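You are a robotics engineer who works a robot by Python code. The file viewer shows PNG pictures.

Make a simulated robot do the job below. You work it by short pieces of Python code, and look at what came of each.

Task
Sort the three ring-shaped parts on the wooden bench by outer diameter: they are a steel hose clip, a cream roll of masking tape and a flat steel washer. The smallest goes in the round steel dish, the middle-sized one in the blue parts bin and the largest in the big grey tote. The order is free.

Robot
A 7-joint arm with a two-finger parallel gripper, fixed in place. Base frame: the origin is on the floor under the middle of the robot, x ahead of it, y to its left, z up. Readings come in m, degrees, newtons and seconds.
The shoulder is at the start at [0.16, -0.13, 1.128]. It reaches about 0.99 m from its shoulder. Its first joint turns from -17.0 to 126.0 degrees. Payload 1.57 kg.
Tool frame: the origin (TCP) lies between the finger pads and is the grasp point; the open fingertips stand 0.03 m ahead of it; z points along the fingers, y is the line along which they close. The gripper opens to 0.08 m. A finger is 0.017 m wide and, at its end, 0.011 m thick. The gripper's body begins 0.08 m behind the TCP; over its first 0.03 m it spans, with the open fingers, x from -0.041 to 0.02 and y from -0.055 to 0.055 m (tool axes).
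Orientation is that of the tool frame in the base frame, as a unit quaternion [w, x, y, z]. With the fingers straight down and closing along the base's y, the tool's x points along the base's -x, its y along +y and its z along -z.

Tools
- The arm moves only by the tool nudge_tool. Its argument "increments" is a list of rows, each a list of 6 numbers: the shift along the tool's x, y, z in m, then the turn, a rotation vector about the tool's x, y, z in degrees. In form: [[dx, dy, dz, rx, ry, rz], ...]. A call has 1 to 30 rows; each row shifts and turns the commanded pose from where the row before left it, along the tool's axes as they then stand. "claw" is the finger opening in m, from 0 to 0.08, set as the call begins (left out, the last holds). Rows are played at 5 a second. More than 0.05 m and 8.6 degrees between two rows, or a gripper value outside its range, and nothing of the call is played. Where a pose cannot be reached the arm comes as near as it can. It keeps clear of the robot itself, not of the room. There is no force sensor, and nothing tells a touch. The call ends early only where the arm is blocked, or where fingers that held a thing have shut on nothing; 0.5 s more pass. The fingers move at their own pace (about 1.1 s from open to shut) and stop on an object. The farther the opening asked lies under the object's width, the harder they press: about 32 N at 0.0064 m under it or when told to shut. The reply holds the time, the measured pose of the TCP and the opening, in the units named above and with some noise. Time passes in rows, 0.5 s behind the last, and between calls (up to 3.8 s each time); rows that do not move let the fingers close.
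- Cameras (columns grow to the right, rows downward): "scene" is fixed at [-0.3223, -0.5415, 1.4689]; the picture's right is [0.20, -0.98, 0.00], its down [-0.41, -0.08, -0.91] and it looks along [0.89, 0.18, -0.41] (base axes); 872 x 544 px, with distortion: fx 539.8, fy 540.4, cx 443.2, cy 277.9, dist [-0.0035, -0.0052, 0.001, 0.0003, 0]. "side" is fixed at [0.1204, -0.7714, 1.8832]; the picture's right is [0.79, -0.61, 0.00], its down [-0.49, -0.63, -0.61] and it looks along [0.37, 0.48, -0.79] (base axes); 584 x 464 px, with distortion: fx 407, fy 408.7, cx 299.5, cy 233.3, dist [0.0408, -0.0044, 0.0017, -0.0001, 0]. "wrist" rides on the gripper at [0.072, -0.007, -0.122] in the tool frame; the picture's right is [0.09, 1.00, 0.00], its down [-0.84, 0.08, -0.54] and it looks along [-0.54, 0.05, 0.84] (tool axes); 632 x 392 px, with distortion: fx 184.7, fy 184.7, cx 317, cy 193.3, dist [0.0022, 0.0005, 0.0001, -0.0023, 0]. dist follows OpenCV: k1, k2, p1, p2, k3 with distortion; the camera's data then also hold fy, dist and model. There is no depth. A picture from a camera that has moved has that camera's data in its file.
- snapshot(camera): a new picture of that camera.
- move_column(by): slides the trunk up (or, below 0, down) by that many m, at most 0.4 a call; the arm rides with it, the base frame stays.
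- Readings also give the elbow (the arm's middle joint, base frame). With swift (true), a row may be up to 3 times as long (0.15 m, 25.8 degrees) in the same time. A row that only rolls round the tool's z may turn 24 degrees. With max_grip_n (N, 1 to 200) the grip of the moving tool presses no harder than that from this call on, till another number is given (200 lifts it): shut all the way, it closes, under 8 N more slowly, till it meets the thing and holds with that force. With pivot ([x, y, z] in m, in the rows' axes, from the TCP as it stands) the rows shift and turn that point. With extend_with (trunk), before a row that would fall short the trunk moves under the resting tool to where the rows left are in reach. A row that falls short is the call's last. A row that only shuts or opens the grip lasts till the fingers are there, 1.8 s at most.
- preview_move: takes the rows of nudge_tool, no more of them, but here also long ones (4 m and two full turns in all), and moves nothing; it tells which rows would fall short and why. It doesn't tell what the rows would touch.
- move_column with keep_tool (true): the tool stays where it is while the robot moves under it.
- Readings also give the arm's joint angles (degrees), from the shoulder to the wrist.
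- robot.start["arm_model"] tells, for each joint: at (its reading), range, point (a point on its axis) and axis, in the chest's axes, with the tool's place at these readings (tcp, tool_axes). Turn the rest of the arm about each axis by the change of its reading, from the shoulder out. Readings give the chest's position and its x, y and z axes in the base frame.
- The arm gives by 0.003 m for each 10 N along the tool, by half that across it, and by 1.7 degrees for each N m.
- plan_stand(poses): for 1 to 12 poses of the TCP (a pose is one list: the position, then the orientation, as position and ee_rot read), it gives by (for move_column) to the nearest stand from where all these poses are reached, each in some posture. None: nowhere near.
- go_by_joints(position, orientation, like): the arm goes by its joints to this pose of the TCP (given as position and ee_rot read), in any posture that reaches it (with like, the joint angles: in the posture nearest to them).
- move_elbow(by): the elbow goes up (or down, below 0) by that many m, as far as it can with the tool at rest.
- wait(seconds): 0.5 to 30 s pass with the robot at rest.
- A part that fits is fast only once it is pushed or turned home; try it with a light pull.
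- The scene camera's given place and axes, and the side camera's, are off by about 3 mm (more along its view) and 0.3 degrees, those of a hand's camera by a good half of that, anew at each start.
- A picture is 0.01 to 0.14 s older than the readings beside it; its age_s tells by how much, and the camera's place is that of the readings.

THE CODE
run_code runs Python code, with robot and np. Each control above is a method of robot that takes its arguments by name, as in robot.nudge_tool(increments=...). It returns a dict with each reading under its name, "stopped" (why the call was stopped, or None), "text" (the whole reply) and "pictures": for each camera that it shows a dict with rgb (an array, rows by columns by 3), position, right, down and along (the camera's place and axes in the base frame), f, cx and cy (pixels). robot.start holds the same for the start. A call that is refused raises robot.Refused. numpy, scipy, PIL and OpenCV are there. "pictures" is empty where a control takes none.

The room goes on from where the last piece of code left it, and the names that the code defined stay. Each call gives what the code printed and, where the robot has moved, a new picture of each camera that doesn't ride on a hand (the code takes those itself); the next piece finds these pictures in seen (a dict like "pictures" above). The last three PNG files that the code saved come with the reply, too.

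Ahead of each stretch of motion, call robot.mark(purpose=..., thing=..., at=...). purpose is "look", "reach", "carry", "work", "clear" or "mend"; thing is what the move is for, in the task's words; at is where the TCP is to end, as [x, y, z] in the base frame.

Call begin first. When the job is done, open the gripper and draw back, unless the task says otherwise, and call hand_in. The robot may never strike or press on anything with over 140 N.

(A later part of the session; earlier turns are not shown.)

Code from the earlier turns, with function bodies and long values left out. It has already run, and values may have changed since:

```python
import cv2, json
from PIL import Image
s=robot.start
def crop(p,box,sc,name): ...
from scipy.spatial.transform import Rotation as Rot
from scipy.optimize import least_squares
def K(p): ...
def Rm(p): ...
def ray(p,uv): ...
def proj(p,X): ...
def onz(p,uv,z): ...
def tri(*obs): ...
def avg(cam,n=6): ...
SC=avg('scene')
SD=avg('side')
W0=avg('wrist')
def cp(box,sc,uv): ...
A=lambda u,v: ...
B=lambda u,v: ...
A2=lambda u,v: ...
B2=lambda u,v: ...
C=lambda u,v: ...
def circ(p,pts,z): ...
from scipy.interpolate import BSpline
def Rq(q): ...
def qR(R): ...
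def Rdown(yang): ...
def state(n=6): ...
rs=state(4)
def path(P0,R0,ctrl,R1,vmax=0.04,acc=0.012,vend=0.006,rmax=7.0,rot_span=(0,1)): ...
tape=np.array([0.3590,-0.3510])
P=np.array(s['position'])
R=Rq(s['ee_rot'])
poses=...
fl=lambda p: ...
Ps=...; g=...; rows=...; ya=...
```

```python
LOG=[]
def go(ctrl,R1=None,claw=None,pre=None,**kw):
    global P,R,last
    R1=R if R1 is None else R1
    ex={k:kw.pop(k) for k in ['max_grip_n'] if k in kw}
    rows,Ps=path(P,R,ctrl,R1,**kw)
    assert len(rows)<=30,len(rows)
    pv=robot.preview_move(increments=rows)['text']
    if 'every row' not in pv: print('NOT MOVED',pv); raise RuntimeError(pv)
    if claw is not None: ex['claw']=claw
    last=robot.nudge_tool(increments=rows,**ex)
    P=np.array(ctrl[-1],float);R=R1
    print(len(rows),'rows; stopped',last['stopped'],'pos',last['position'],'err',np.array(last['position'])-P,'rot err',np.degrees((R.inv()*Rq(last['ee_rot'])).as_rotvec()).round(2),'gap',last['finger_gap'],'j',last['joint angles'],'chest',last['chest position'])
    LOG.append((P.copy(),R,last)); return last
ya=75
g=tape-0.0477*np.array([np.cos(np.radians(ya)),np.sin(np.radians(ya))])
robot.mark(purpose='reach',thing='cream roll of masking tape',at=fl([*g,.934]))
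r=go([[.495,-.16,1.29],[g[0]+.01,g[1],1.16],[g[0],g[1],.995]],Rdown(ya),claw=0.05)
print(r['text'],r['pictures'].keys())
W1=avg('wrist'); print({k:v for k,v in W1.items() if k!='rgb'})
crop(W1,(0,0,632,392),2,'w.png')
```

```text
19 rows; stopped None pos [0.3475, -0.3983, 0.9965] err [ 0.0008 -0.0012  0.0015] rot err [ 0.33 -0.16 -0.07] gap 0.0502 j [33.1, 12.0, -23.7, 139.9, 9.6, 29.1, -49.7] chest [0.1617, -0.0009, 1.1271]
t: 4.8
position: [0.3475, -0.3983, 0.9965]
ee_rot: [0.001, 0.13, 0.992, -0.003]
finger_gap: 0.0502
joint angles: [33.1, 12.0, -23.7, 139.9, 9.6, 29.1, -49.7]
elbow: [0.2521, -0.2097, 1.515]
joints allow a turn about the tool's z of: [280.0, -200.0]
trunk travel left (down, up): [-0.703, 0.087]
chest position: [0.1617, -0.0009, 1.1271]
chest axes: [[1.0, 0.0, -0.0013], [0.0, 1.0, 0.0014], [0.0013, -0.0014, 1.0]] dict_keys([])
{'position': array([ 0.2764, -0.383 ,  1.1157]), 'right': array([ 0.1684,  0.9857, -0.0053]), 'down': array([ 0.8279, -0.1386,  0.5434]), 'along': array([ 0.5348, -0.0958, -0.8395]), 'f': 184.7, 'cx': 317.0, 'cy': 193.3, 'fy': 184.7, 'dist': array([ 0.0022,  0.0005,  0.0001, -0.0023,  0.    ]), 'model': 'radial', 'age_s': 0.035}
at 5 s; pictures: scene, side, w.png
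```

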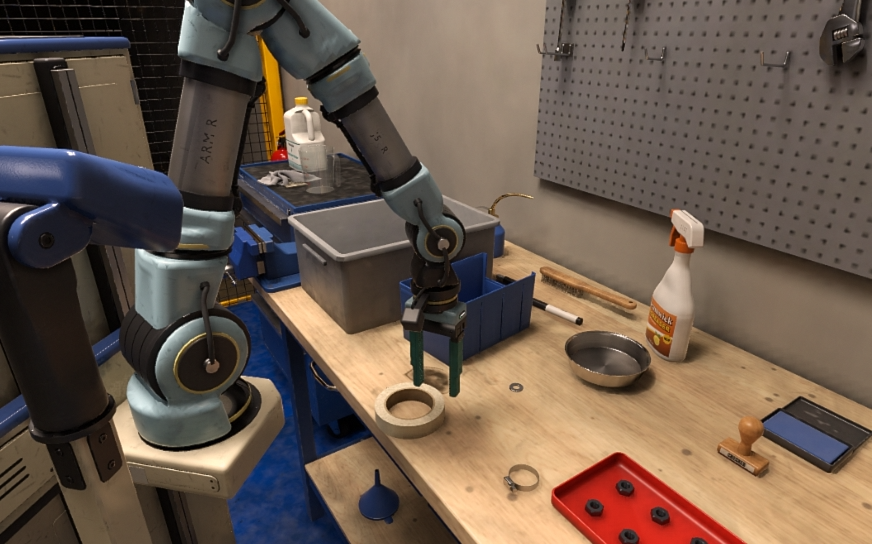

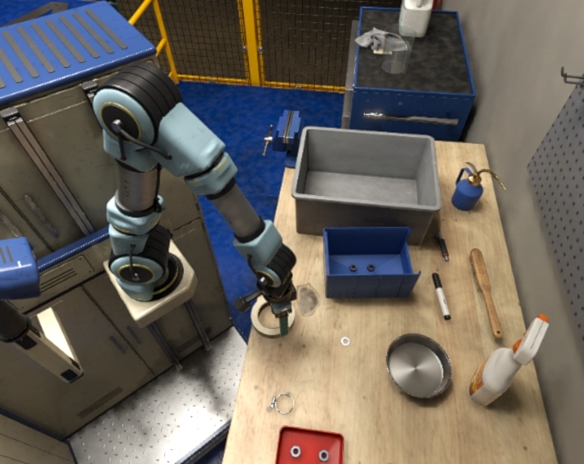

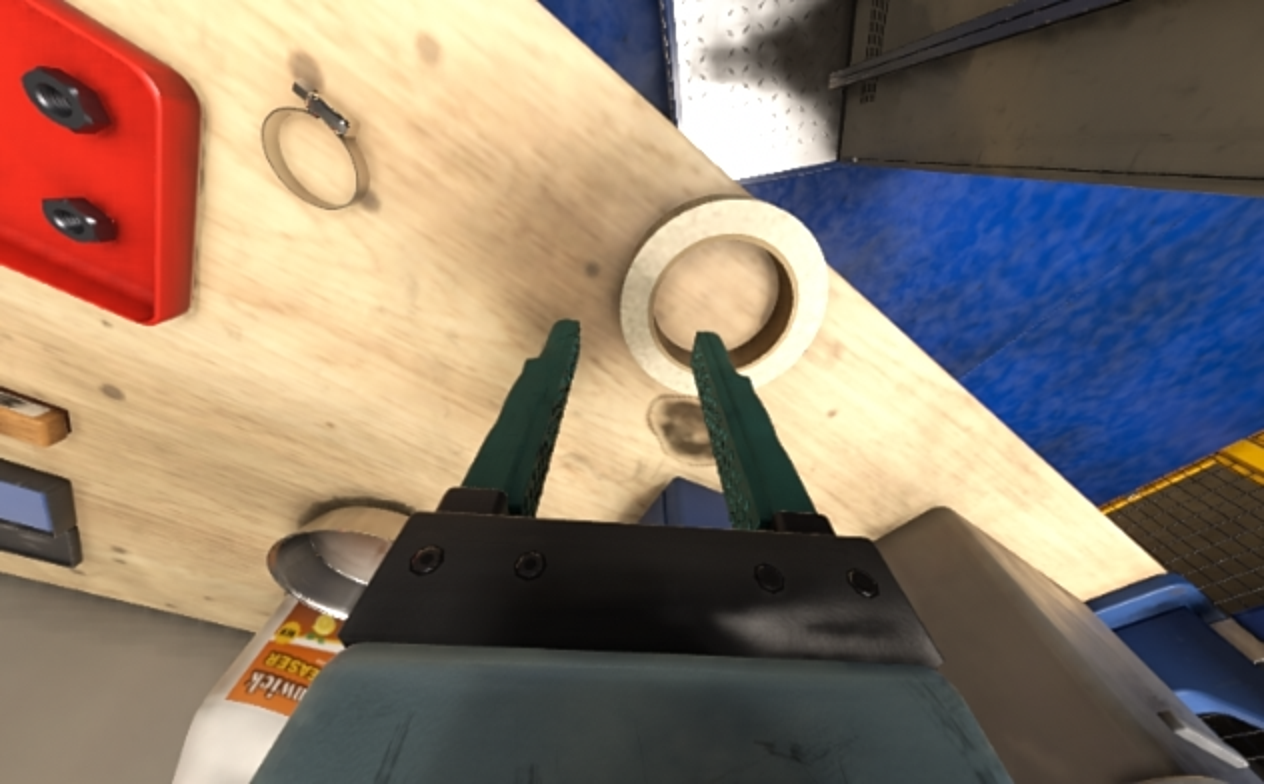

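```python
D=lambda u,v:cp((0,0),2,(u,v))
print('tape out',circ(W1,[D(620,305),D(828,280),D(735,199),D(660,382),D(800,358)],.925),'in',circ(W1,[D(652,300),D(793,290),D(728,238),D(770,350)],.925))
def blob(p,uv,r=5):
    im=p['rgb'].astype(float).mean(2); u,v=uv
    for _ in range(3):
        ui,vi=int(round(u)),int(round(v)); yy,xx=np.mgrid[vi-r:vi+r+1,ui-r:ui+r+1]; pa=im[yy,xx]
        rr=np.hypot(xx-u,yy-v); bg=np.median(pa[rr>r-1]); w=np.clip(bg-pa-0.35*(bg-pa[rr<r-1].min()),0,None)*(rr<r)
        u,v=(w*xx).sum()/w.sum(),(w*yy).sum()/w.sum()
    return (u,v)
KN={'k1':[.3765,-.4578,.9],'k2':[.332,-.419,.9],'k3':[.226,-.468,.9],'k4':[.4612,-.2687,.9],'k5':[.412,-.640,.9]}
for k,X in KN.items():
    obs=[]
    for nm,p in [('SC',SC),('SD',SD),('W0',W0),('W1',W1)]:
        uv=proj(p,X)[0]
        if (nm,k) in [('W1','k1'),('W0','k2'),('W0','k3'),('W0','k5')]: continue
        b=blob(p,uv,(12 if nm=='W1' else 7) if k=='k3' else (6 if nm=='W1' else 4)); obs.append((p,b)); print('  ',k,nm,np.round(b,1),onz(p,b,.9))
    print(k,tri(*obs))
SC1=avg('scene');SD1=avg('side')
def overlay(p,r,box,sc,name,extra=()):
    im=np.array(Image.fromarray(p['rgb']).crop(box).resize(((box[2]-box[0])*sc,(box[3]-box[1])*sc),Image.BICUBIC))
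    Rr=Rq(r['ee_rot']);gp=r['finger_gap']/2
    T=lambda X:((proj(p,X)-np.array(box[:2])+.5)*sc-.5)
    for sg in (-1,1):
        X=np.array(r['position'])+Rr.apply([[-.0085,sg*gp,.03],[.0085,sg*gp,.03],[.0085,sg*(gp+.011),.03],[-.0085,sg*(gp+.011),.03]])
        cv2.polylines(im,[T(X).round().astype(np.int32)],True,(255,0,0),1)
    for X in extra: cv2.polylines(im,[T(X).round().astype(np.int32)],True,(255,0,255),1)
    Image.fromarray(im).save(name)
overlay(W1,last,(260,130,400,220),8,'w.png')
overlay(SC1,last,(390,290,480,410),8,'a.png')
overlay(SD1,last,(225,260,315,350),10,'b.png')
```

```text
tape out (array([ 0.3584, -0.3493,  0.0556]), np.float64(0.0005)) in (array([ 0.3582, -0.3502,  0.0384]), np.float64(0.0))
   k1 SC [477.4 417.1] [ 0.3795 -0.4574  0.9   ]
   k1 SD [303.3 345.7] [ 0.3749 -0.4588  0.9   ]
   k1 W0 [136.9  60.1] [ 0.377  -0.4555  0.9   ]
k1 (array([ 0.3767, -0.4575,  0.8997]), [0.002, 0.002, 0.0014])
   k2 SC [448.1 432.4] [ 0.3339 -0.4176  0.9   ]
   k2 SD [279.  338.6] [ 0.3376 -0.4062  0.9   ]
   k2 W1 [295.8 134.5] [ 0.3302 -0.4181  0.9   ]
k2 (array([ 0.3313, -0.4151,  0.9063]), [0.0046, 0.0075, 0.0033])
   k3 SC [469.1 488.7] [ 0.2275 -0.4674  0.9   ]
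   k3 SD [256.7 387.2] [ 0.2263 -0.4703  0.9   ]
   k3 W1 [214.   25.2] [ 0.2265 -0.4665  0.9   ]
k3 (array([ 0.2267, -0.4681,  0.8991]), [0.0014, 0.0019, 0.0013])
   k4 SC [380.6 373.4] [ 0.4667 -0.2663  0.9   ]
   k4 SD [286.  276.4] [ 0.4607 -0.2701  0.9   ]
   k4 W0 [224.7 107.4] [ 0.4618 -0.2682  0.9   ]
   k4 W1 [415.5 206.4] [ 0.4599 -0.2698  0.9   ]
k4 (array([ 0.4614, -0.2688,  0.9006]), [0.0028, 0.0016, 0.0009, 0.0017])
   k5 SC [592.2 417.6] [ 0.4148 -0.6401  0.9   ]
   k5 SD [363.9 397.2] [ 0.4102 -0.6408  0.9   ]
   k5 W1 [164.6 212.1] [ 0.4093 -0.6366  0.9   ]
k5 (array([ 0.4112, -0.6398,  0.8997]), [0.0025, 0.0013, 0.002])
at 5 s; pictures: w.png, a.png, b.png
```

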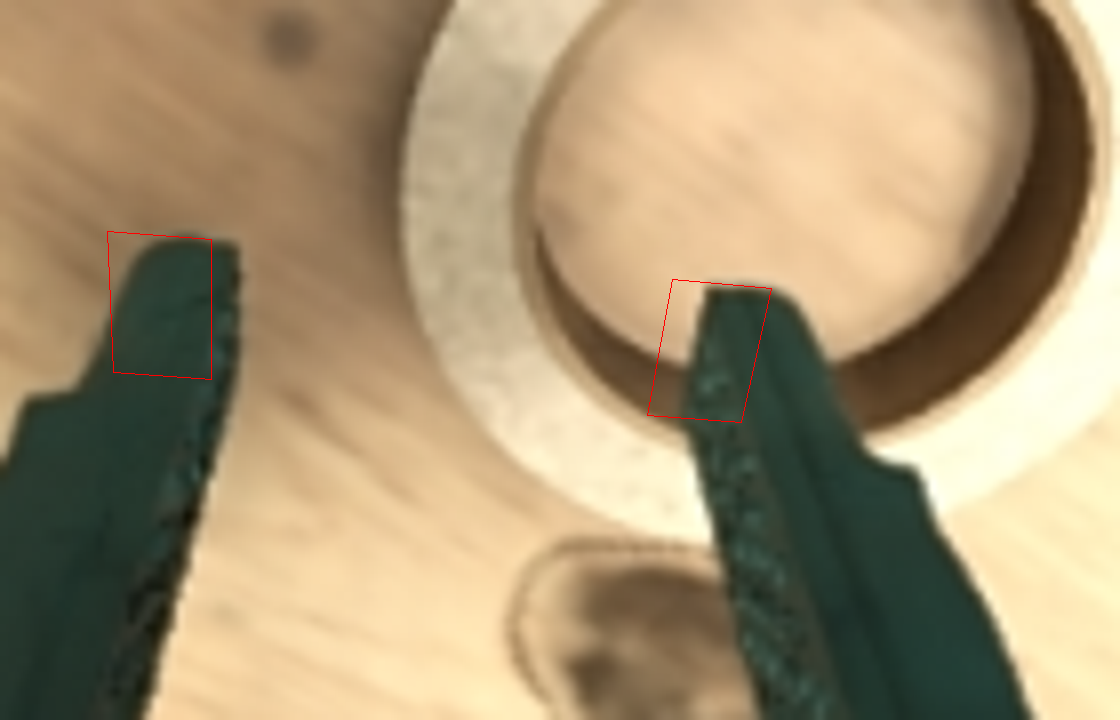

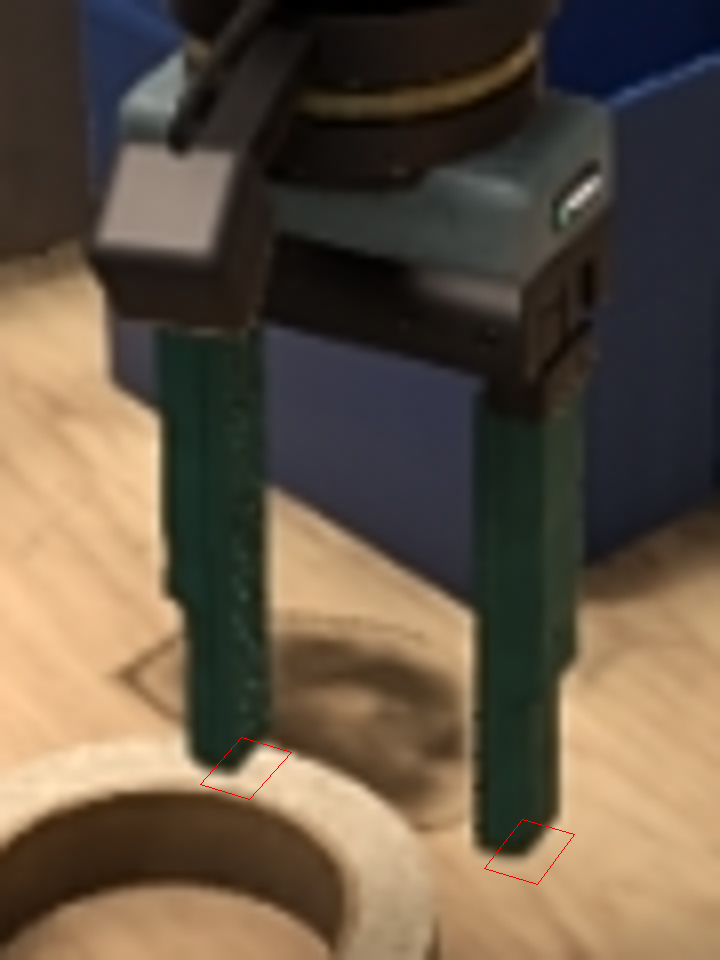

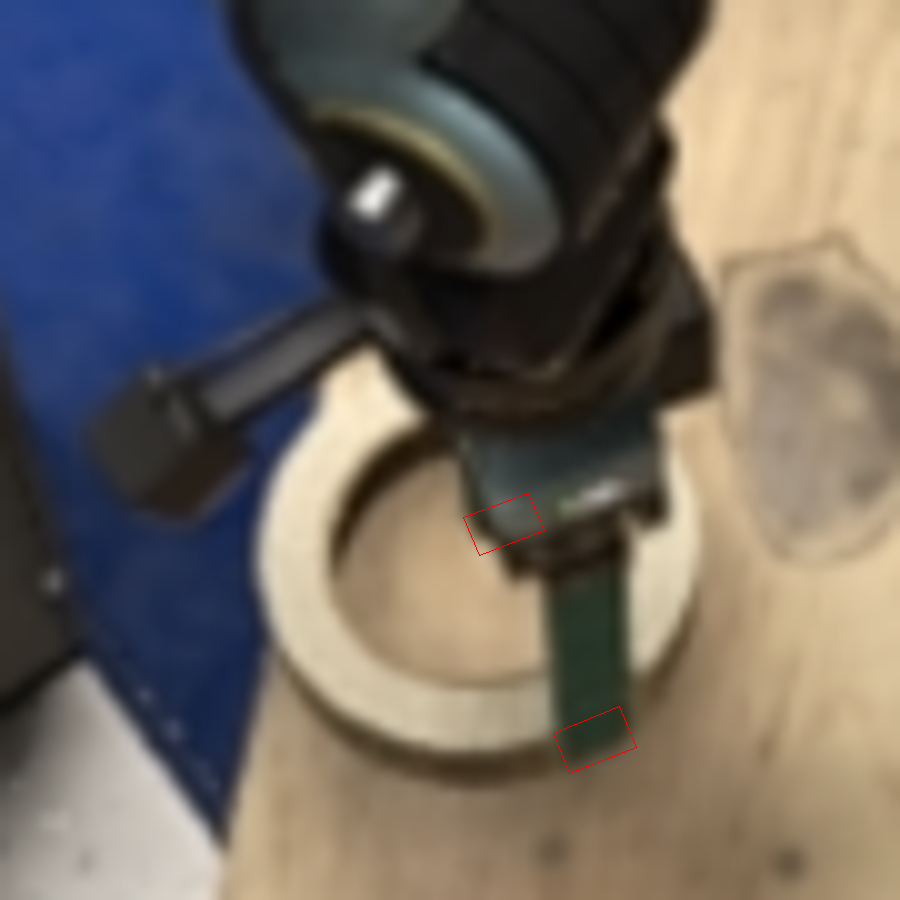

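```python
P=P+0.7*(np.array(last['position'])-P)
g=np.array([0.3574,-0.3530])-0.047*np.array([np.cos(np.radians(ya)),np.sin(np.radians(ya))])
robot.mark(purpose='reach',thing='cream roll of masking tape',at=fl([*g,.935]))
go([[*g,.935]],vmax=0.025)
W2=avg('wrist');r2=last
last=robot.nudge_tool(increments=[[0]*6],claw=0.0)
print(last['text'])
W3=avg('wrist');r3=last
crop(W3,(0,0,632,392),2,'w.png')
SC3=avg('scene')
overlay(SC3,last,(365,340,485,450),8,'a.png')
```

```text
5 rows; stopped None pos [0.345, -0.4003, 0.9525] err [-0.0002 -0.0019  0.0175] rot err [ 3.28 -0.55  0.06] gap 0.0498 j [34.8, 18.7, -21.3, 142.7, 14.9, 17.8, -54.0] chest [0.1592, 0.0004, 1.1282]
t: 7.1
position: [0.3455, -0.402, 0.9536]
ee_rot: [0.002, 0.131, 0.991, -0.021]
finger_gap: 0.0
joint angles: [36.1, 18.6, -20.7, 141.9, 15.3, 19.3, -55.1]
elbow: [0.2859, -0.2358, 1.5002]
joints allow a turn about the tool's z of: [280.0, -200.0]
trunk travel left (down, up): [-0.703, 0.087]
chest position: [0.1601, -0.0007, 1.1281]
chest axes: [[1.0, 0.0, -0.0005], [0.0, 1.0, 0.0005], [0.0005, -0.0005, 1.0]]
at 7 s; pictures: scene, side, w.png, a.png
```

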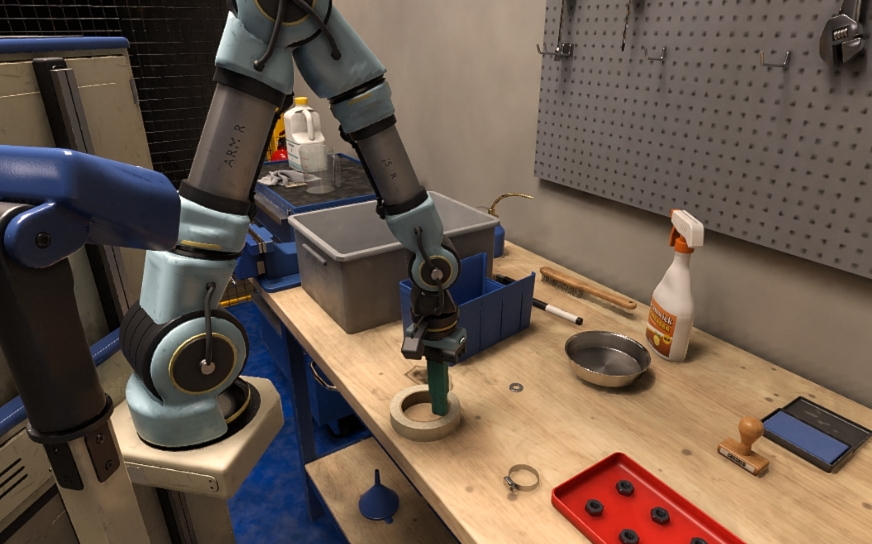

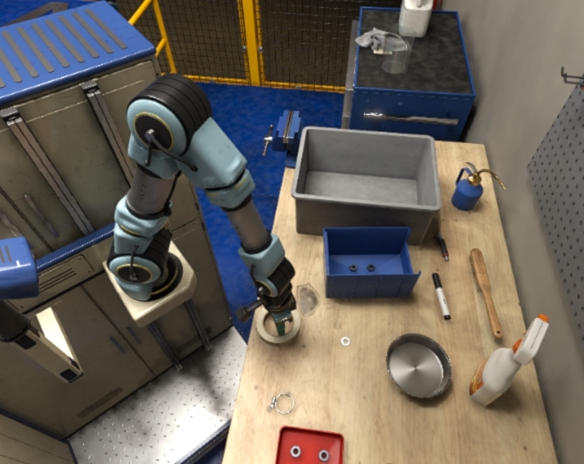

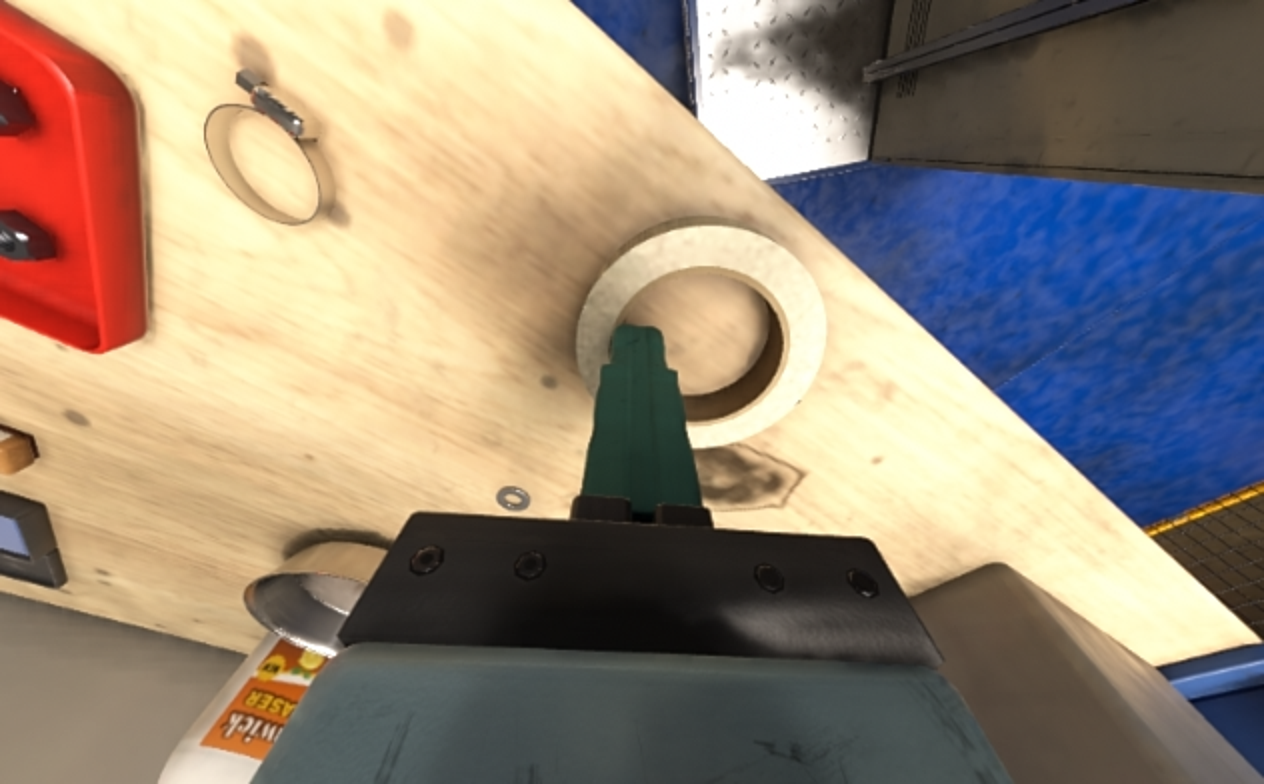

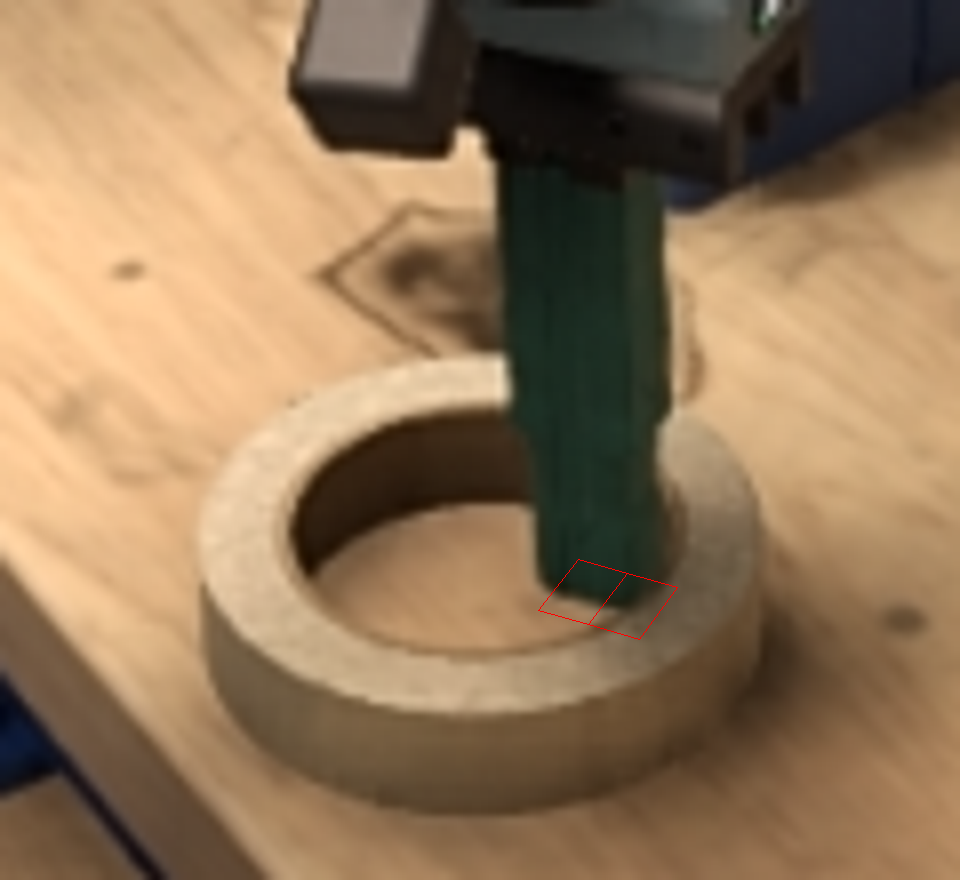

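```python
print(r2['text'])
overlay(W2,r2,(240,80,460,240),5,'w.png')
overlay(W3,r3,(240,80,460,240),5,'a.png')
print(P,R.as_matrix())
print(np.array(path(LOG[0][0],R,[[*g,.935]],R,vmax=.025)[0]))
SD3=avg('side');overlay(SD3,r3,(235,270,325,360),10,'b.png')
```

```text
t: 6.1
position: [0.345, -0.4003, 0.9525]
ee_rot: [0.001, 0.131, 0.991, -0.029]
finger_gap: 0.0498
joint angles: [34.8, 18.7, -21.3, 142.7, 14.9, 17.8, -54.0]
elbow: [0.2846, -0.2372, 1.4985]
joints allow a turn about the tool's z of: [280.0, -200.0]
trunk travel left (down, up): [-0.703, 0.087]
chest position: [0.1592, 0.0004, 1.1282]
chest axes: [[1.0, 0.0001, -0.0006], [-0.0001, 1.0, 0.0002], [0.0006, -0.0002, 1.0]]
[ 0.3452 -0.3984  0.935 ] [[-0.9659  0.2588  0.    ]
 [ 0.2588  0.9659  0.    ]
 [ 0.      0.     -1.    ]]
[[ 0.0001 -0.0002  0.008   0.      0.      0.    ]
 [ 0.0003 -0.0005  0.0182  0.      0.      0.    ]
 [ 0.0003 -0.0005  0.0175  0.      0.      0.    ]
 [ 0.0002 -0.0003  0.0113  0.      0.      0.    ]
 [ 0.0001 -0.0001  0.005   0.      0.      0.    ]]
at 7 s; pictures: w.png, a.png, b.png
```

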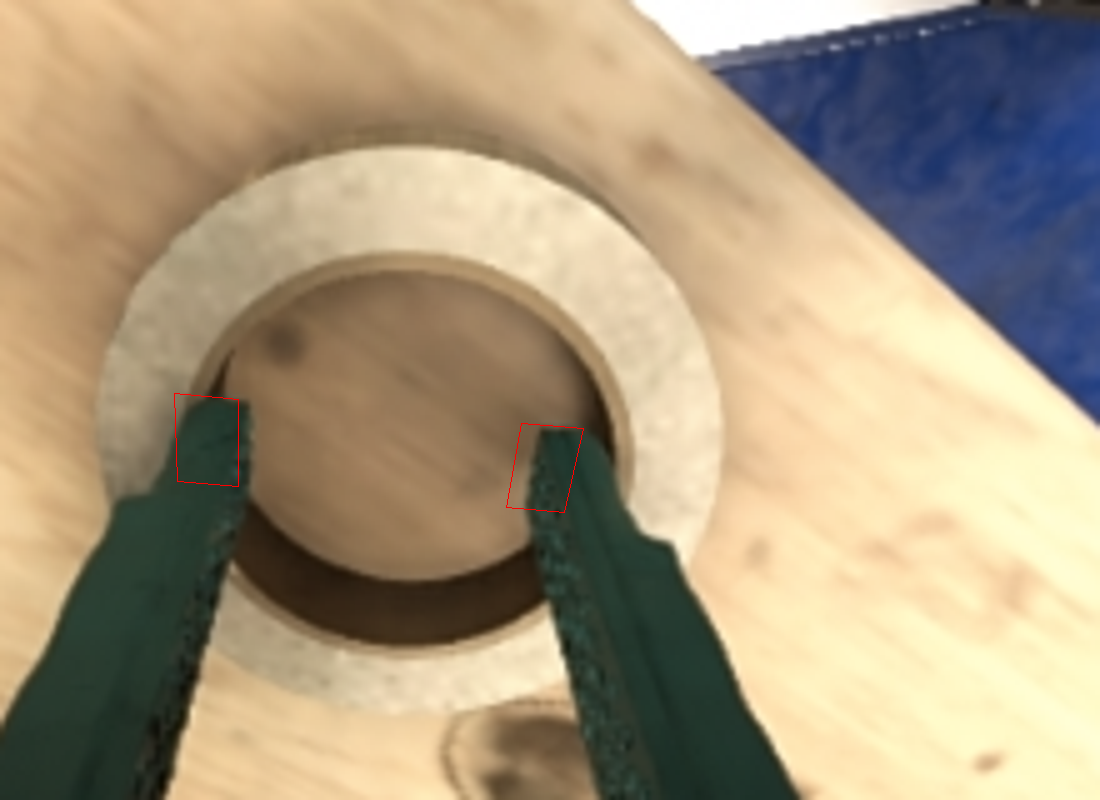

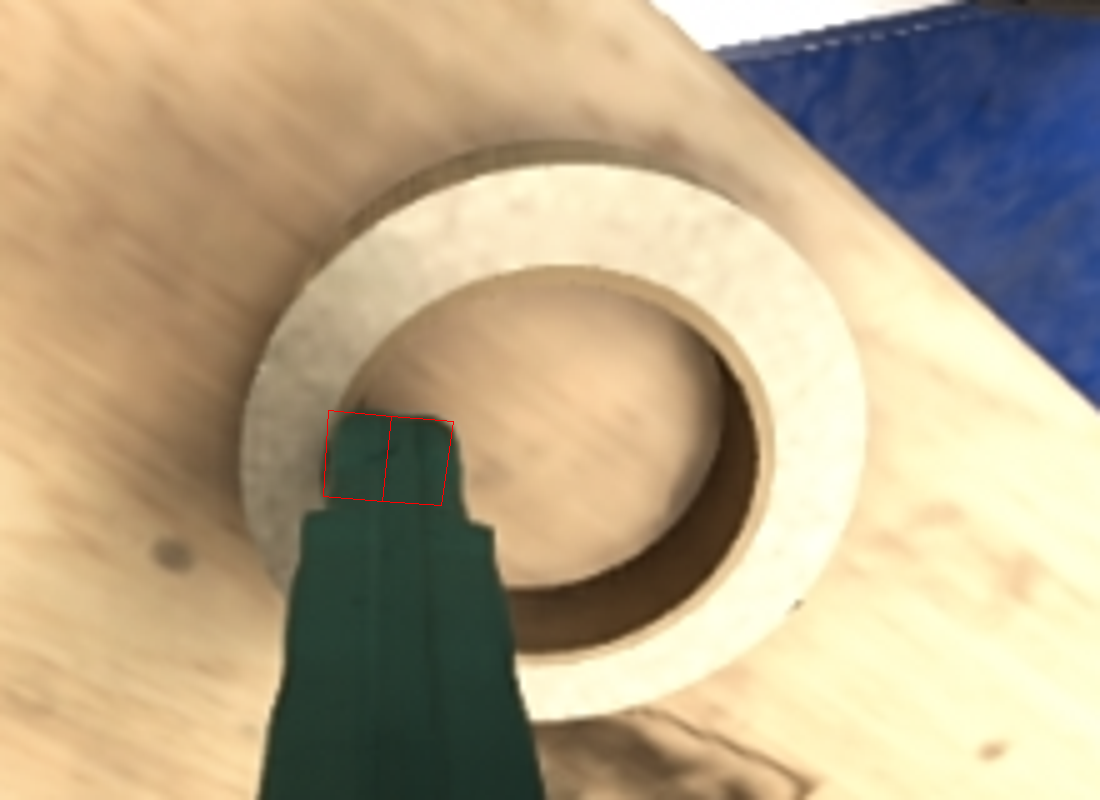

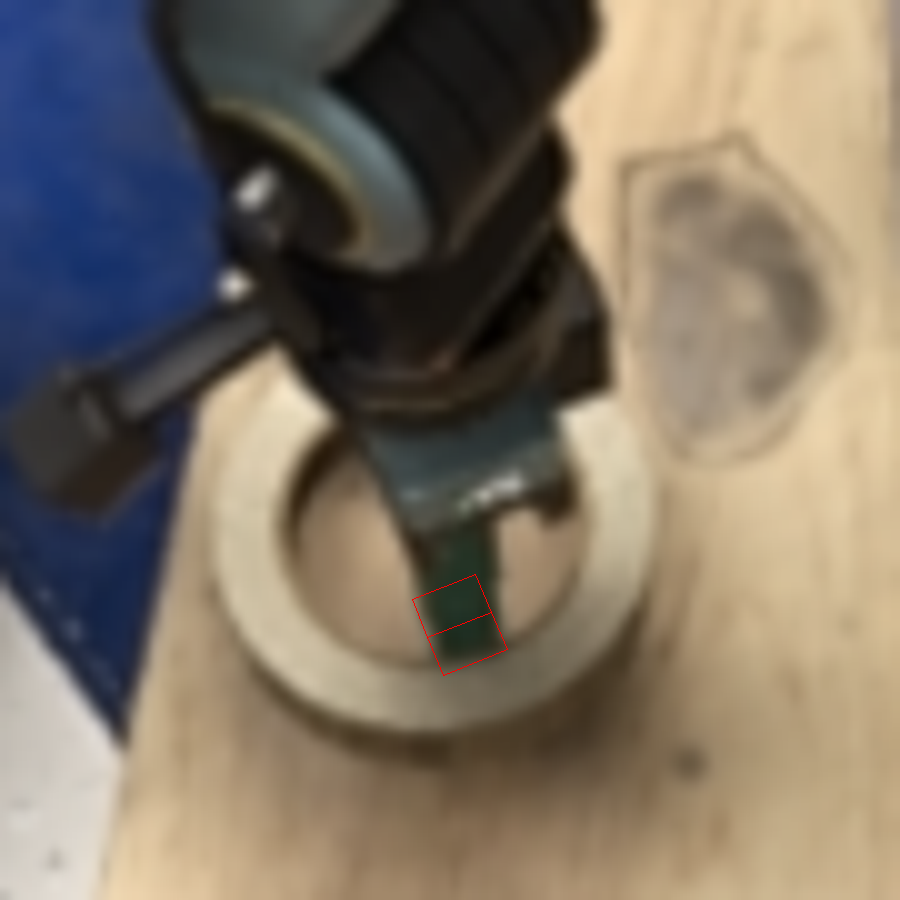

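```python
robot.mark(purpose='mend',thing='cream roll of masking tape',at=fl([*g,.98]))
go([[*g,.98]],vmax=0.025)
W4=avg('wrist');r4=last;SC4=avg('scene');SD4=avg('side')
overlay(W4,r4,(240,80,460,240),5,'w.png')
overlay(SC4,last,(365,340,485,450),8,'a.png')
```

```text
4 rows; stopped None pos [0.3445, -0.3977, 0.9803] err [-0.0007  0.0007  0.0003] rot err [ 0.11 -0.01  0.06] gap 0.0 j [33.7, 14.6, -23.9, 140.8, 13.1, 26.3, -53.6] chest [0.1618, -0.0024, 1.1277]
at 9 s; pictures: scene, side, w.png, a.png
```

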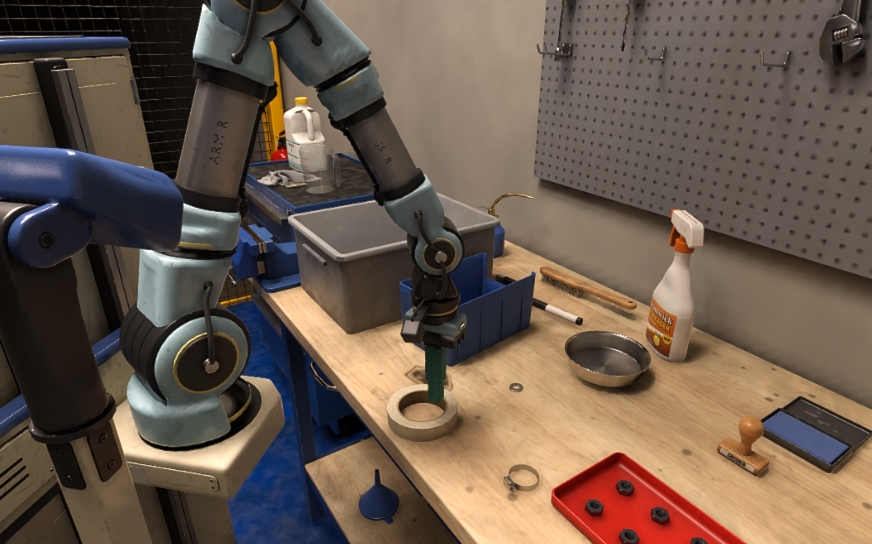

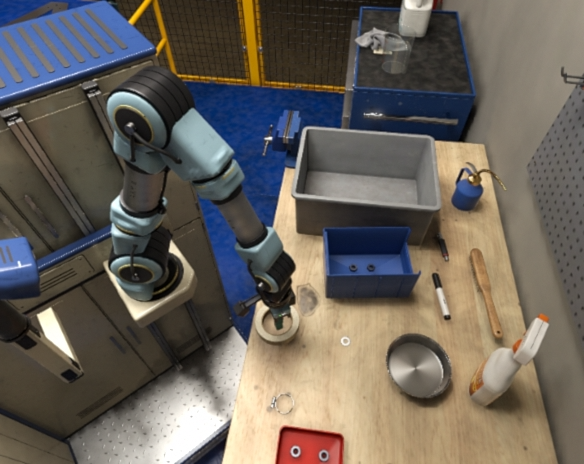

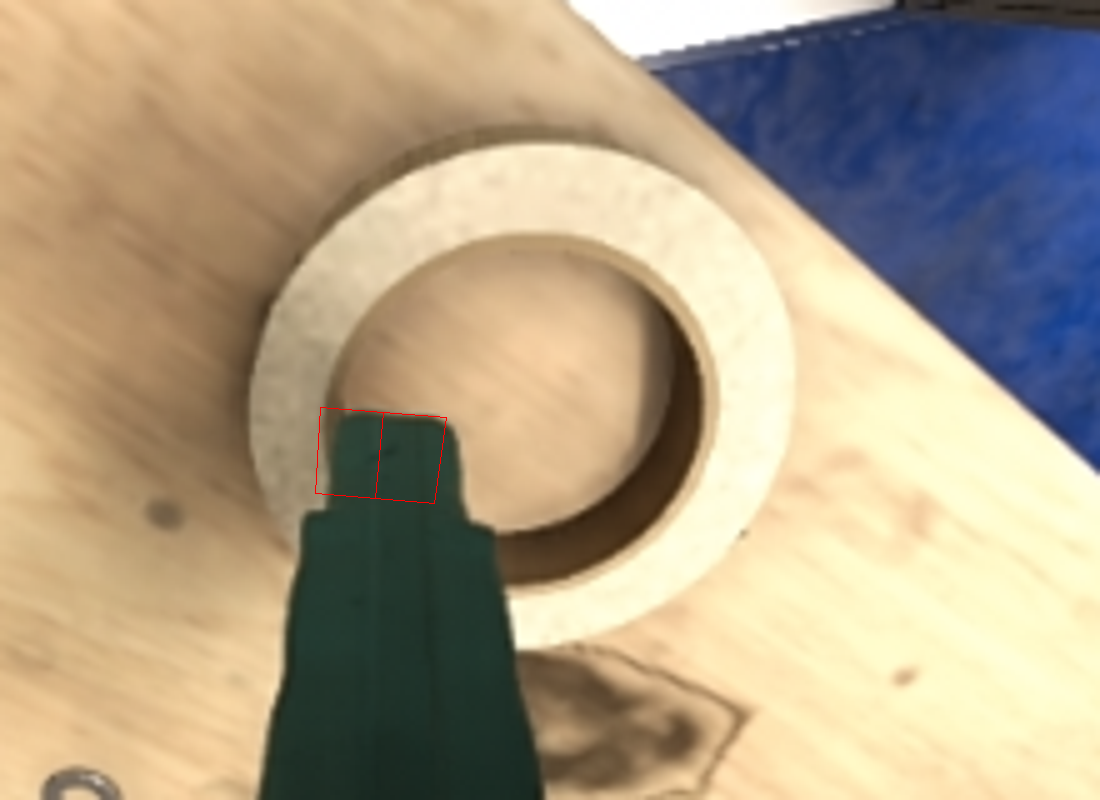

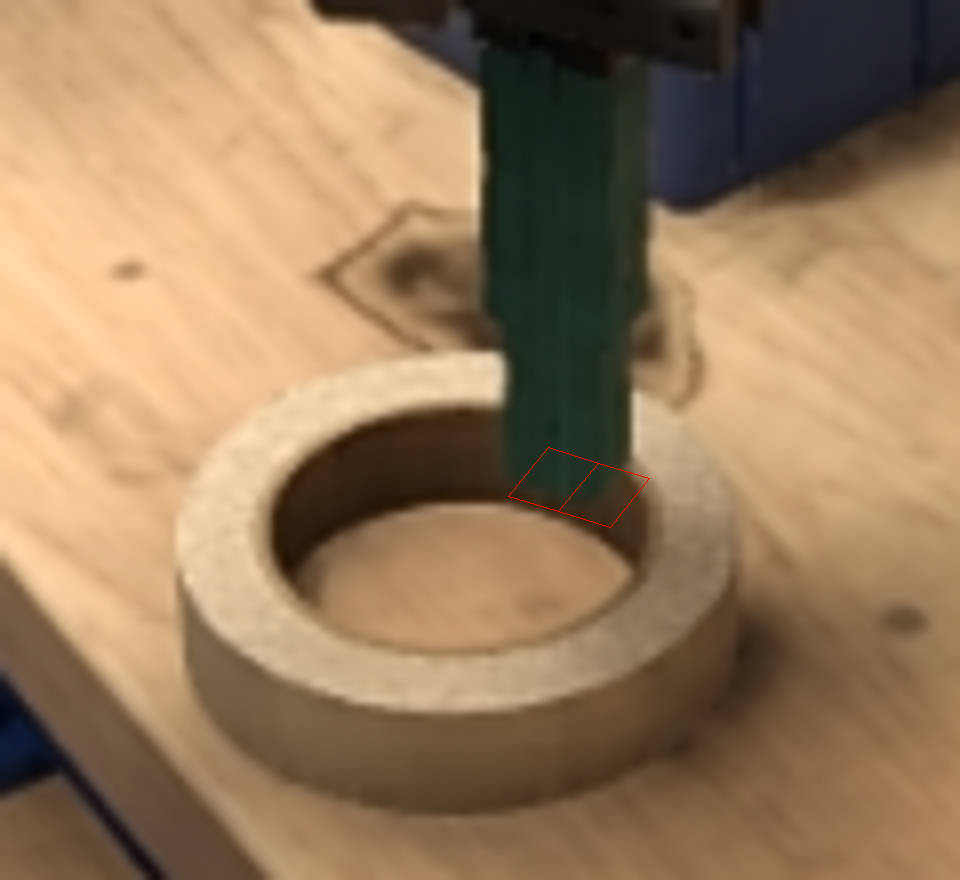

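```python
E=lambda u,v:cp((240,80),5,(u,v))
def cor(p,Rr=None):
    q=dict(p); q['position']=np.array(p['position'])-(Rr or R).apply([0,0.0028,0]); return q
co,_=circ(cor(W4),[E(249,400),E(795,370),E(545,142),E(570,648),E(735,530)],.925);ci,_=circ(cor(W4),[E(326,400),E(719,400),E(535,233),E(540,593)],.925)
print(co,ci)
F=lambda u,v:cp((365,340),8,(u,v))
print(circ(SC4,[F(176,550),F(738,520),F(470,352),F(440,714)],.927))
tape=(co[:2]+ci[:2])/2
g=tape-0.047*np.array([np.cos(np.radians(ya)),np.sin(np.radians(ya))]);print(g)
robot.mark(purpose='mend',thing='cream roll of masking tape',at=fl([*g,.935]))
go([[*g,.978],[*g,.966]],claw=0.05,vmax=0.012)
W5=avg('wrist');r5=last
def ring(c,r,z): a=np.linspace(0,2*np.pi,60); return np.c_[c[0]+r*np.cos(a),c[1]+r*np.sin(a),np.full(60,z)]
overlay(cor(W5),r5,(240,80,460,240),5,'w.png',[ring(tape,.0556,.925)])
```

```text
[ 0.3568 -0.3741  0.0559] [ 0.356  -0.3733  0.0404]
(array([ 0.3586, -0.3699,  0.0567]), np.float64(0.0006))
[ 0.3442 -0.4191]
4 rows; stopped None pos [0.3426, -0.4186, 0.9653] err [-0.0016  0.0005 -0.0007] rot err [0.01 0.11 0.17] gap 0.0502 j [37.8, 18.3, -22.1, 138.5, 15.9, 25.3, -58.2] chest [0.1618, -0.0025, 1.1277]
at 10 s; pictures: scene, side, w.png
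```

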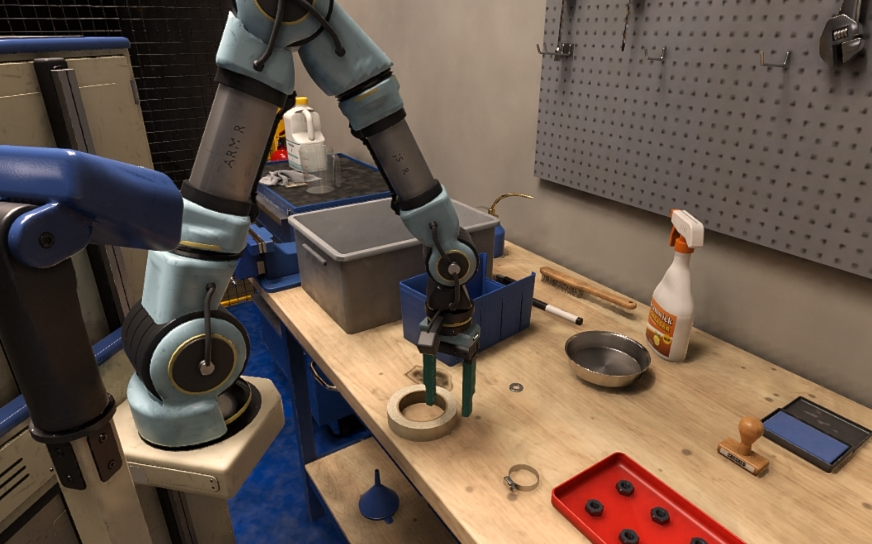

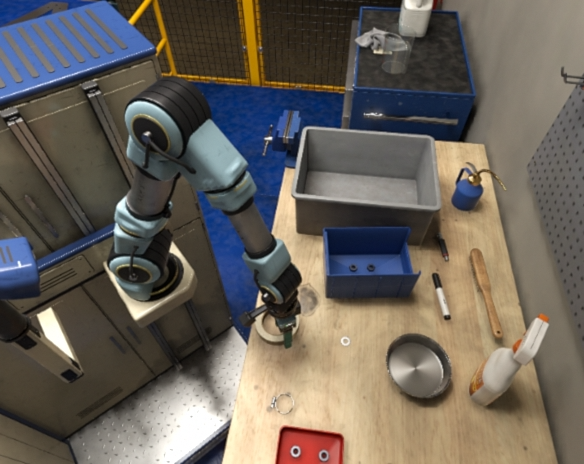

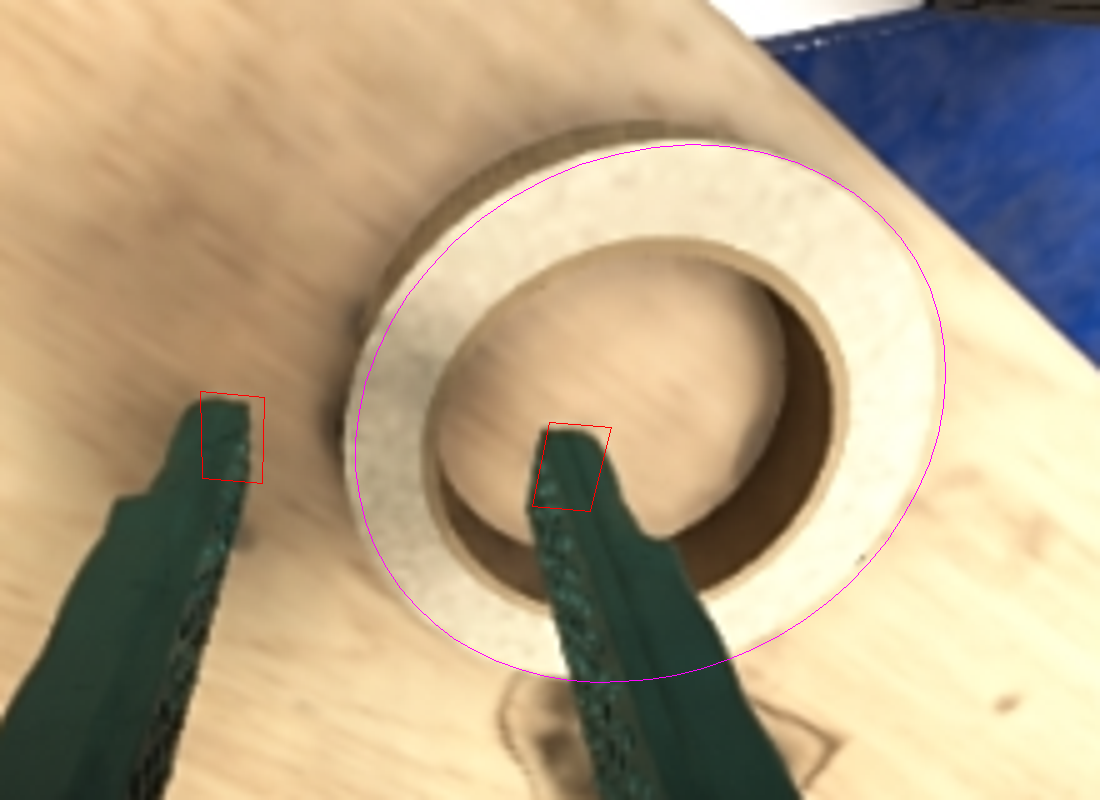

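```python
robot.mark(purpose='reach',thing='cream roll of masking tape',at=fl([*g,.935]))
go([[*g,.935]],vmax=0.015)
W6=avg('wrist',2);r6=last
if abs(last['position'][2]-.935)<0.004:
    last=robot.nudge_tool(increments=[[0]*6],claw=0.0); print(last['text'])
W7=avg('wrist');r7=last
crop(W7,(0,0,632,392),2,'w.png')
for W,r in [(W0,s),(W1,LOG[0][2]),(W2,r2),(W3,r3),(W4,r4),(W5,r5),(W6,r6),(W7,r7)]:
    Rr=Rq(r['ee_rot']); print(Rr.inv().apply(W['position']-np.array(r['position'])),Rr.inv().apply(W['along']),Rr.inv().apply(W['right']))
```

```text
4 rows; stopped None pos [0.3439, -0.4178, 0.9342] err [-0.0003  0.0013 -0.0008] rot err [0.01 0.11 0.29] gap 0.0502 j [42.0, 23.1, -17.6, 139.2, 20.1, 19.9, -62.1] chest [0.1618, -0.0025, 1.1277]
t: 12.9
position: [0.3416, -0.4177, 0.9346]
ee_rot: [0.001, 0.133, 0.991, -0.001]
finger_gap: 0.0158
joint angles: [42.2, 22.9, -17.4, 139.3, 20.3, 19.6, -62.4]
elbow: [0.2953, -0.2682, 1.4865]
joints allow a turn about the tool's z of: [290.0, -200.0]
trunk travel left (down, up): [-0.703, 0.087]
chest position: [0.1618, -0.0025, 1.1277]
chest axes: [[1.0, 0.0, -0.0014], [0.0, 1.0, 0.0015], [0.0014, -0.0015, 1.0]]
[ 0.0712 -0.0073 -0.1198] [-0.5412  0.0503  0.8394] [0.093  0.9957 0.0003]
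[ 0.0723 -0.0042 -0.1194] [-0.5391  0.05    0.8407] [ 0.0913  0.9958 -0.0006]
[ 0.0725 -0.0049 -0.1209] [-0.5382  0.0497  0.8413] [ 0.0906  0.9959 -0.0008]
[ 0.0734 -0.0067 -0.1212] [-0.5381  0.0502  0.8414] [0.0939 0.9956 0.0007]
[ 0.0725 -0.0051 -0.1202] [-0.5389  0.0483  0.8409] [0.09   0.9959 0.0004]
[ 0.072  -0.0066 -0.1209] [-0.5395  0.0496  0.8405] [0.0933 0.9956 0.0011]
[ 0.0721 -0.0066 -0.1205] [-0.5395  0.0514  0.8404] [ 0.0944  0.9955 -0.0003]
[ 0.0713 -0.0068 -0.1205] [-0.5384  0.0504  0.8411] [0.0954 0.9954 0.0015]
at 13 s; pictures: scene, side, w.png
```

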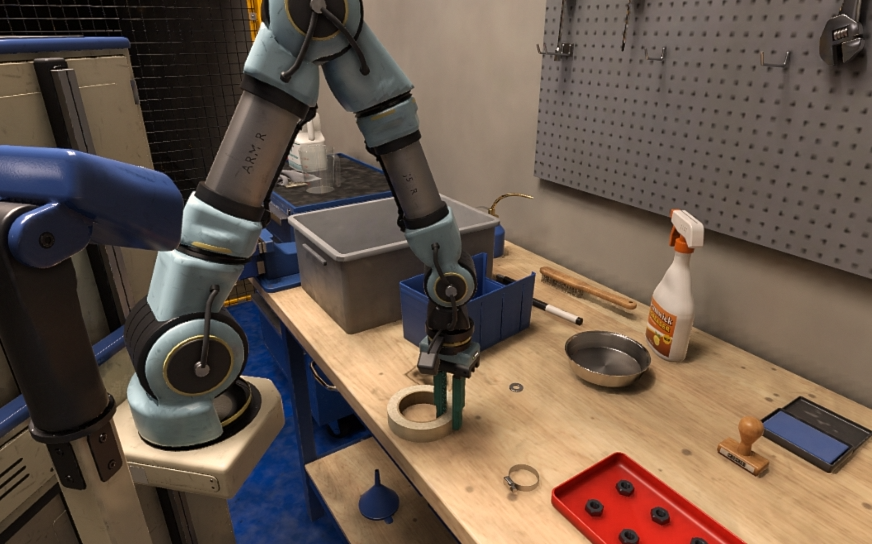

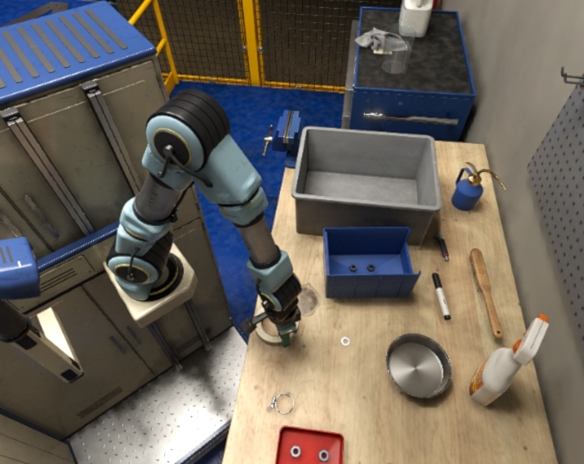

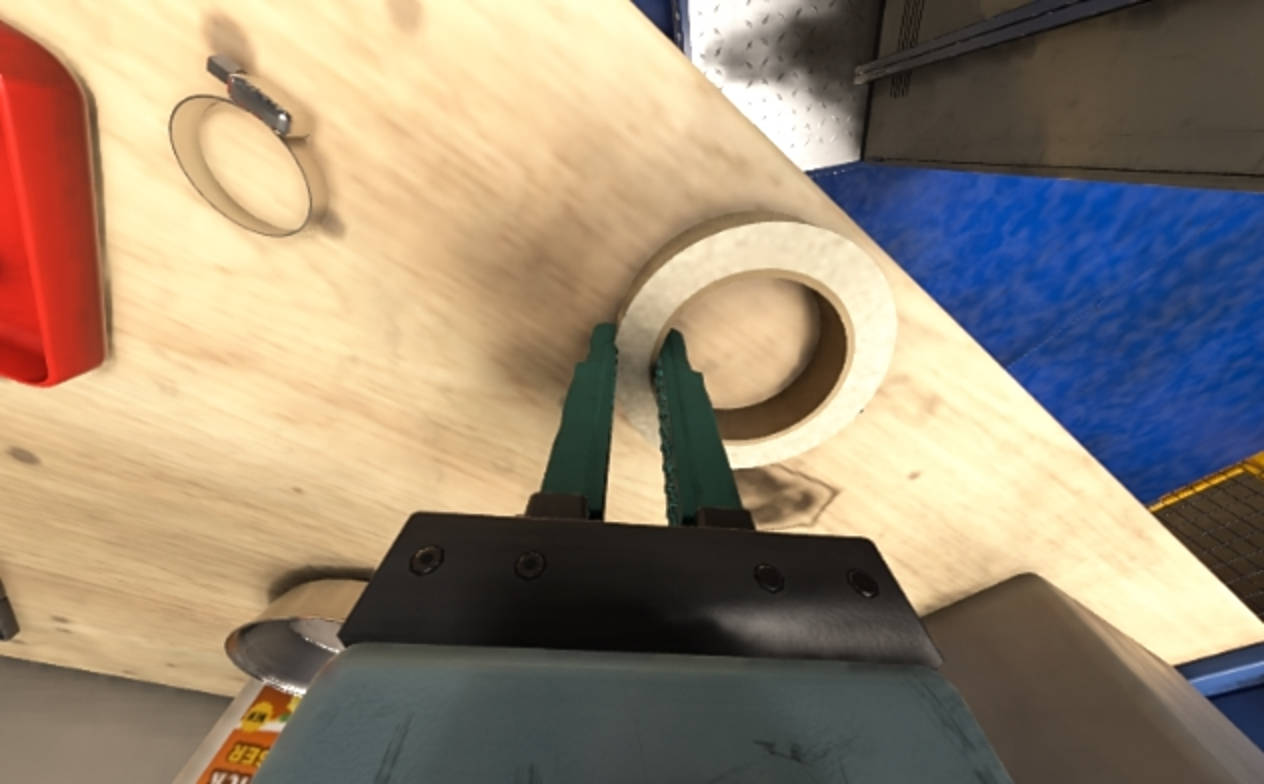

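```python
PAIRS=[(W0,s),(W1,LOG[0][2]),(W2,r2),(W3,r3),(W4,r4),(W5,r5),(W6,r6),(W7,r7)]
def calib():
    global CT,CR
    CT=np.mean([Rq(r['ee_rot']).inv().apply(W['position']-np.array(r['position'])) for W,r in PAIRS],0)
    CR=Rot.concatenate([Rq(r['ee_rot']).inv()*Rot.from_matrix(Rm(W).T) for W,r in PAIRS]).mean()
calib()
def tcp(W):
    Rr=Rot.from_matrix(Rm(W).T)*CR.inv(); return W['position']-Rr.apply(CT),Rr
def cor(p):
    q=dict(p); q['position']=np.array(p['position'])-tcp(p)[1].apply([0,0.0016,0]); return q
for W,r in PAIRS: a,b=tcp(W); print(a,np.degrees((Rdown(75).inv()*b).as_rotvec()))
print('floor corner',tri((SD,B2(683,347)),(cor(W0),C(1022,1002))))
print([onz(SD,B2(*q),.905) for q in [(683,347),(140,305)]], [onz(SD,B2(*q),.9) for q in [(85,612),(700,678)]])
T=np.array([.778,-.213])
ctrl=[[g[0]+.01,g[1],1.06],[.47,-.365,1.18],[T[0]-.01,T[1]-.005,1.19],[*T,1.06],[*T,.941]]
rows,Ps=path(P,R,ctrl,Rdown(45),vmax=.042,rot_span=(.1,.7));print(len(rows));print(Ps)
print(robot.preview_move(increments=rows)['text'])
```

```text
[ 0.4357 -0.0238  1.323 ] [ -0.1279  -0.007  -15.0171]
[ 0.3478 -0.3965  0.9955] [ 0.2722 -0.1584  0.0159]
[ 0.3448 -0.3991  0.9528] [ 3.2222 -0.4796  0.1853]
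[ 0.344  -0.4023  0.9543] [ 2.386  -0.4779 -0.0028]
[ 0.3443 -0.3969  0.9801] [0.1235 0.0093 0.2196]
[ 0.3426 -0.4193  0.9658] [0.0604 0.0862 0.1444]
[ 0.3439 -0.4182  0.9343] [-0.0203  0.0845  0.1904]
[ 0.3421 -0.4186  0.9347] [ 0.1711 -0.0917  0.1307]
floor corner (array([ 1.029 , -0.2368,  0.9051]), [0.0034, 0.0034])
[array([ 1.0335, -0.2347,  0.905 ]), array([0.7701, 0.0214, 0.905 ])] [array([ 0.5804, -0.1634,  0.9   ]), array([ 0.8394, -0.4265,  0.9   ])]
24
[[ 0.3442 -0.4191  0.935 ]
 [ 0.345  -0.4191  0.9439]
 [ 0.3474 -0.4187  0.9646]
 [ 0.3529 -0.4172  0.9968]
 [ 0.3636 -0.4134  1.0365]
 [ 0.3797 -0.4067  1.0745]
 [ 0.4019 -0.3968  1.1084]
 [ 0.4303 -0.3835  1.1359]
 [ 0.4637 -0.3675  1.1552]
 [ 0.4994 -0.3502  1.1682]
 [ 0.5361 -0.3322  1.1768]
 [ 0.5734 -0.314   1.182 ]
 [ 0.6108 -0.2955  1.1847]
 [ 0.6483 -0.277   1.1853]
 [ 0.6857 -0.2586  1.183 ]
 [ 0.7226 -0.2404  1.1757]
 [ 0.7564 -0.2237  1.1583]
 [ 0.7732 -0.2154  1.1224]
 [ 0.7756 -0.2142  1.0807]
 [ 0.7769 -0.2135  1.0401]
 [ 0.7776 -0.2132  1.006 ]
 [ 0.7779 -0.2131  0.9791]
 [ 0.778  -0.213   0.9593]
 [ 0.778  -0.213   0.9466]
 [ 0.778  -0.213   0.941 ]]
every row is in reach
at 13 s; pictures: scene, side
```

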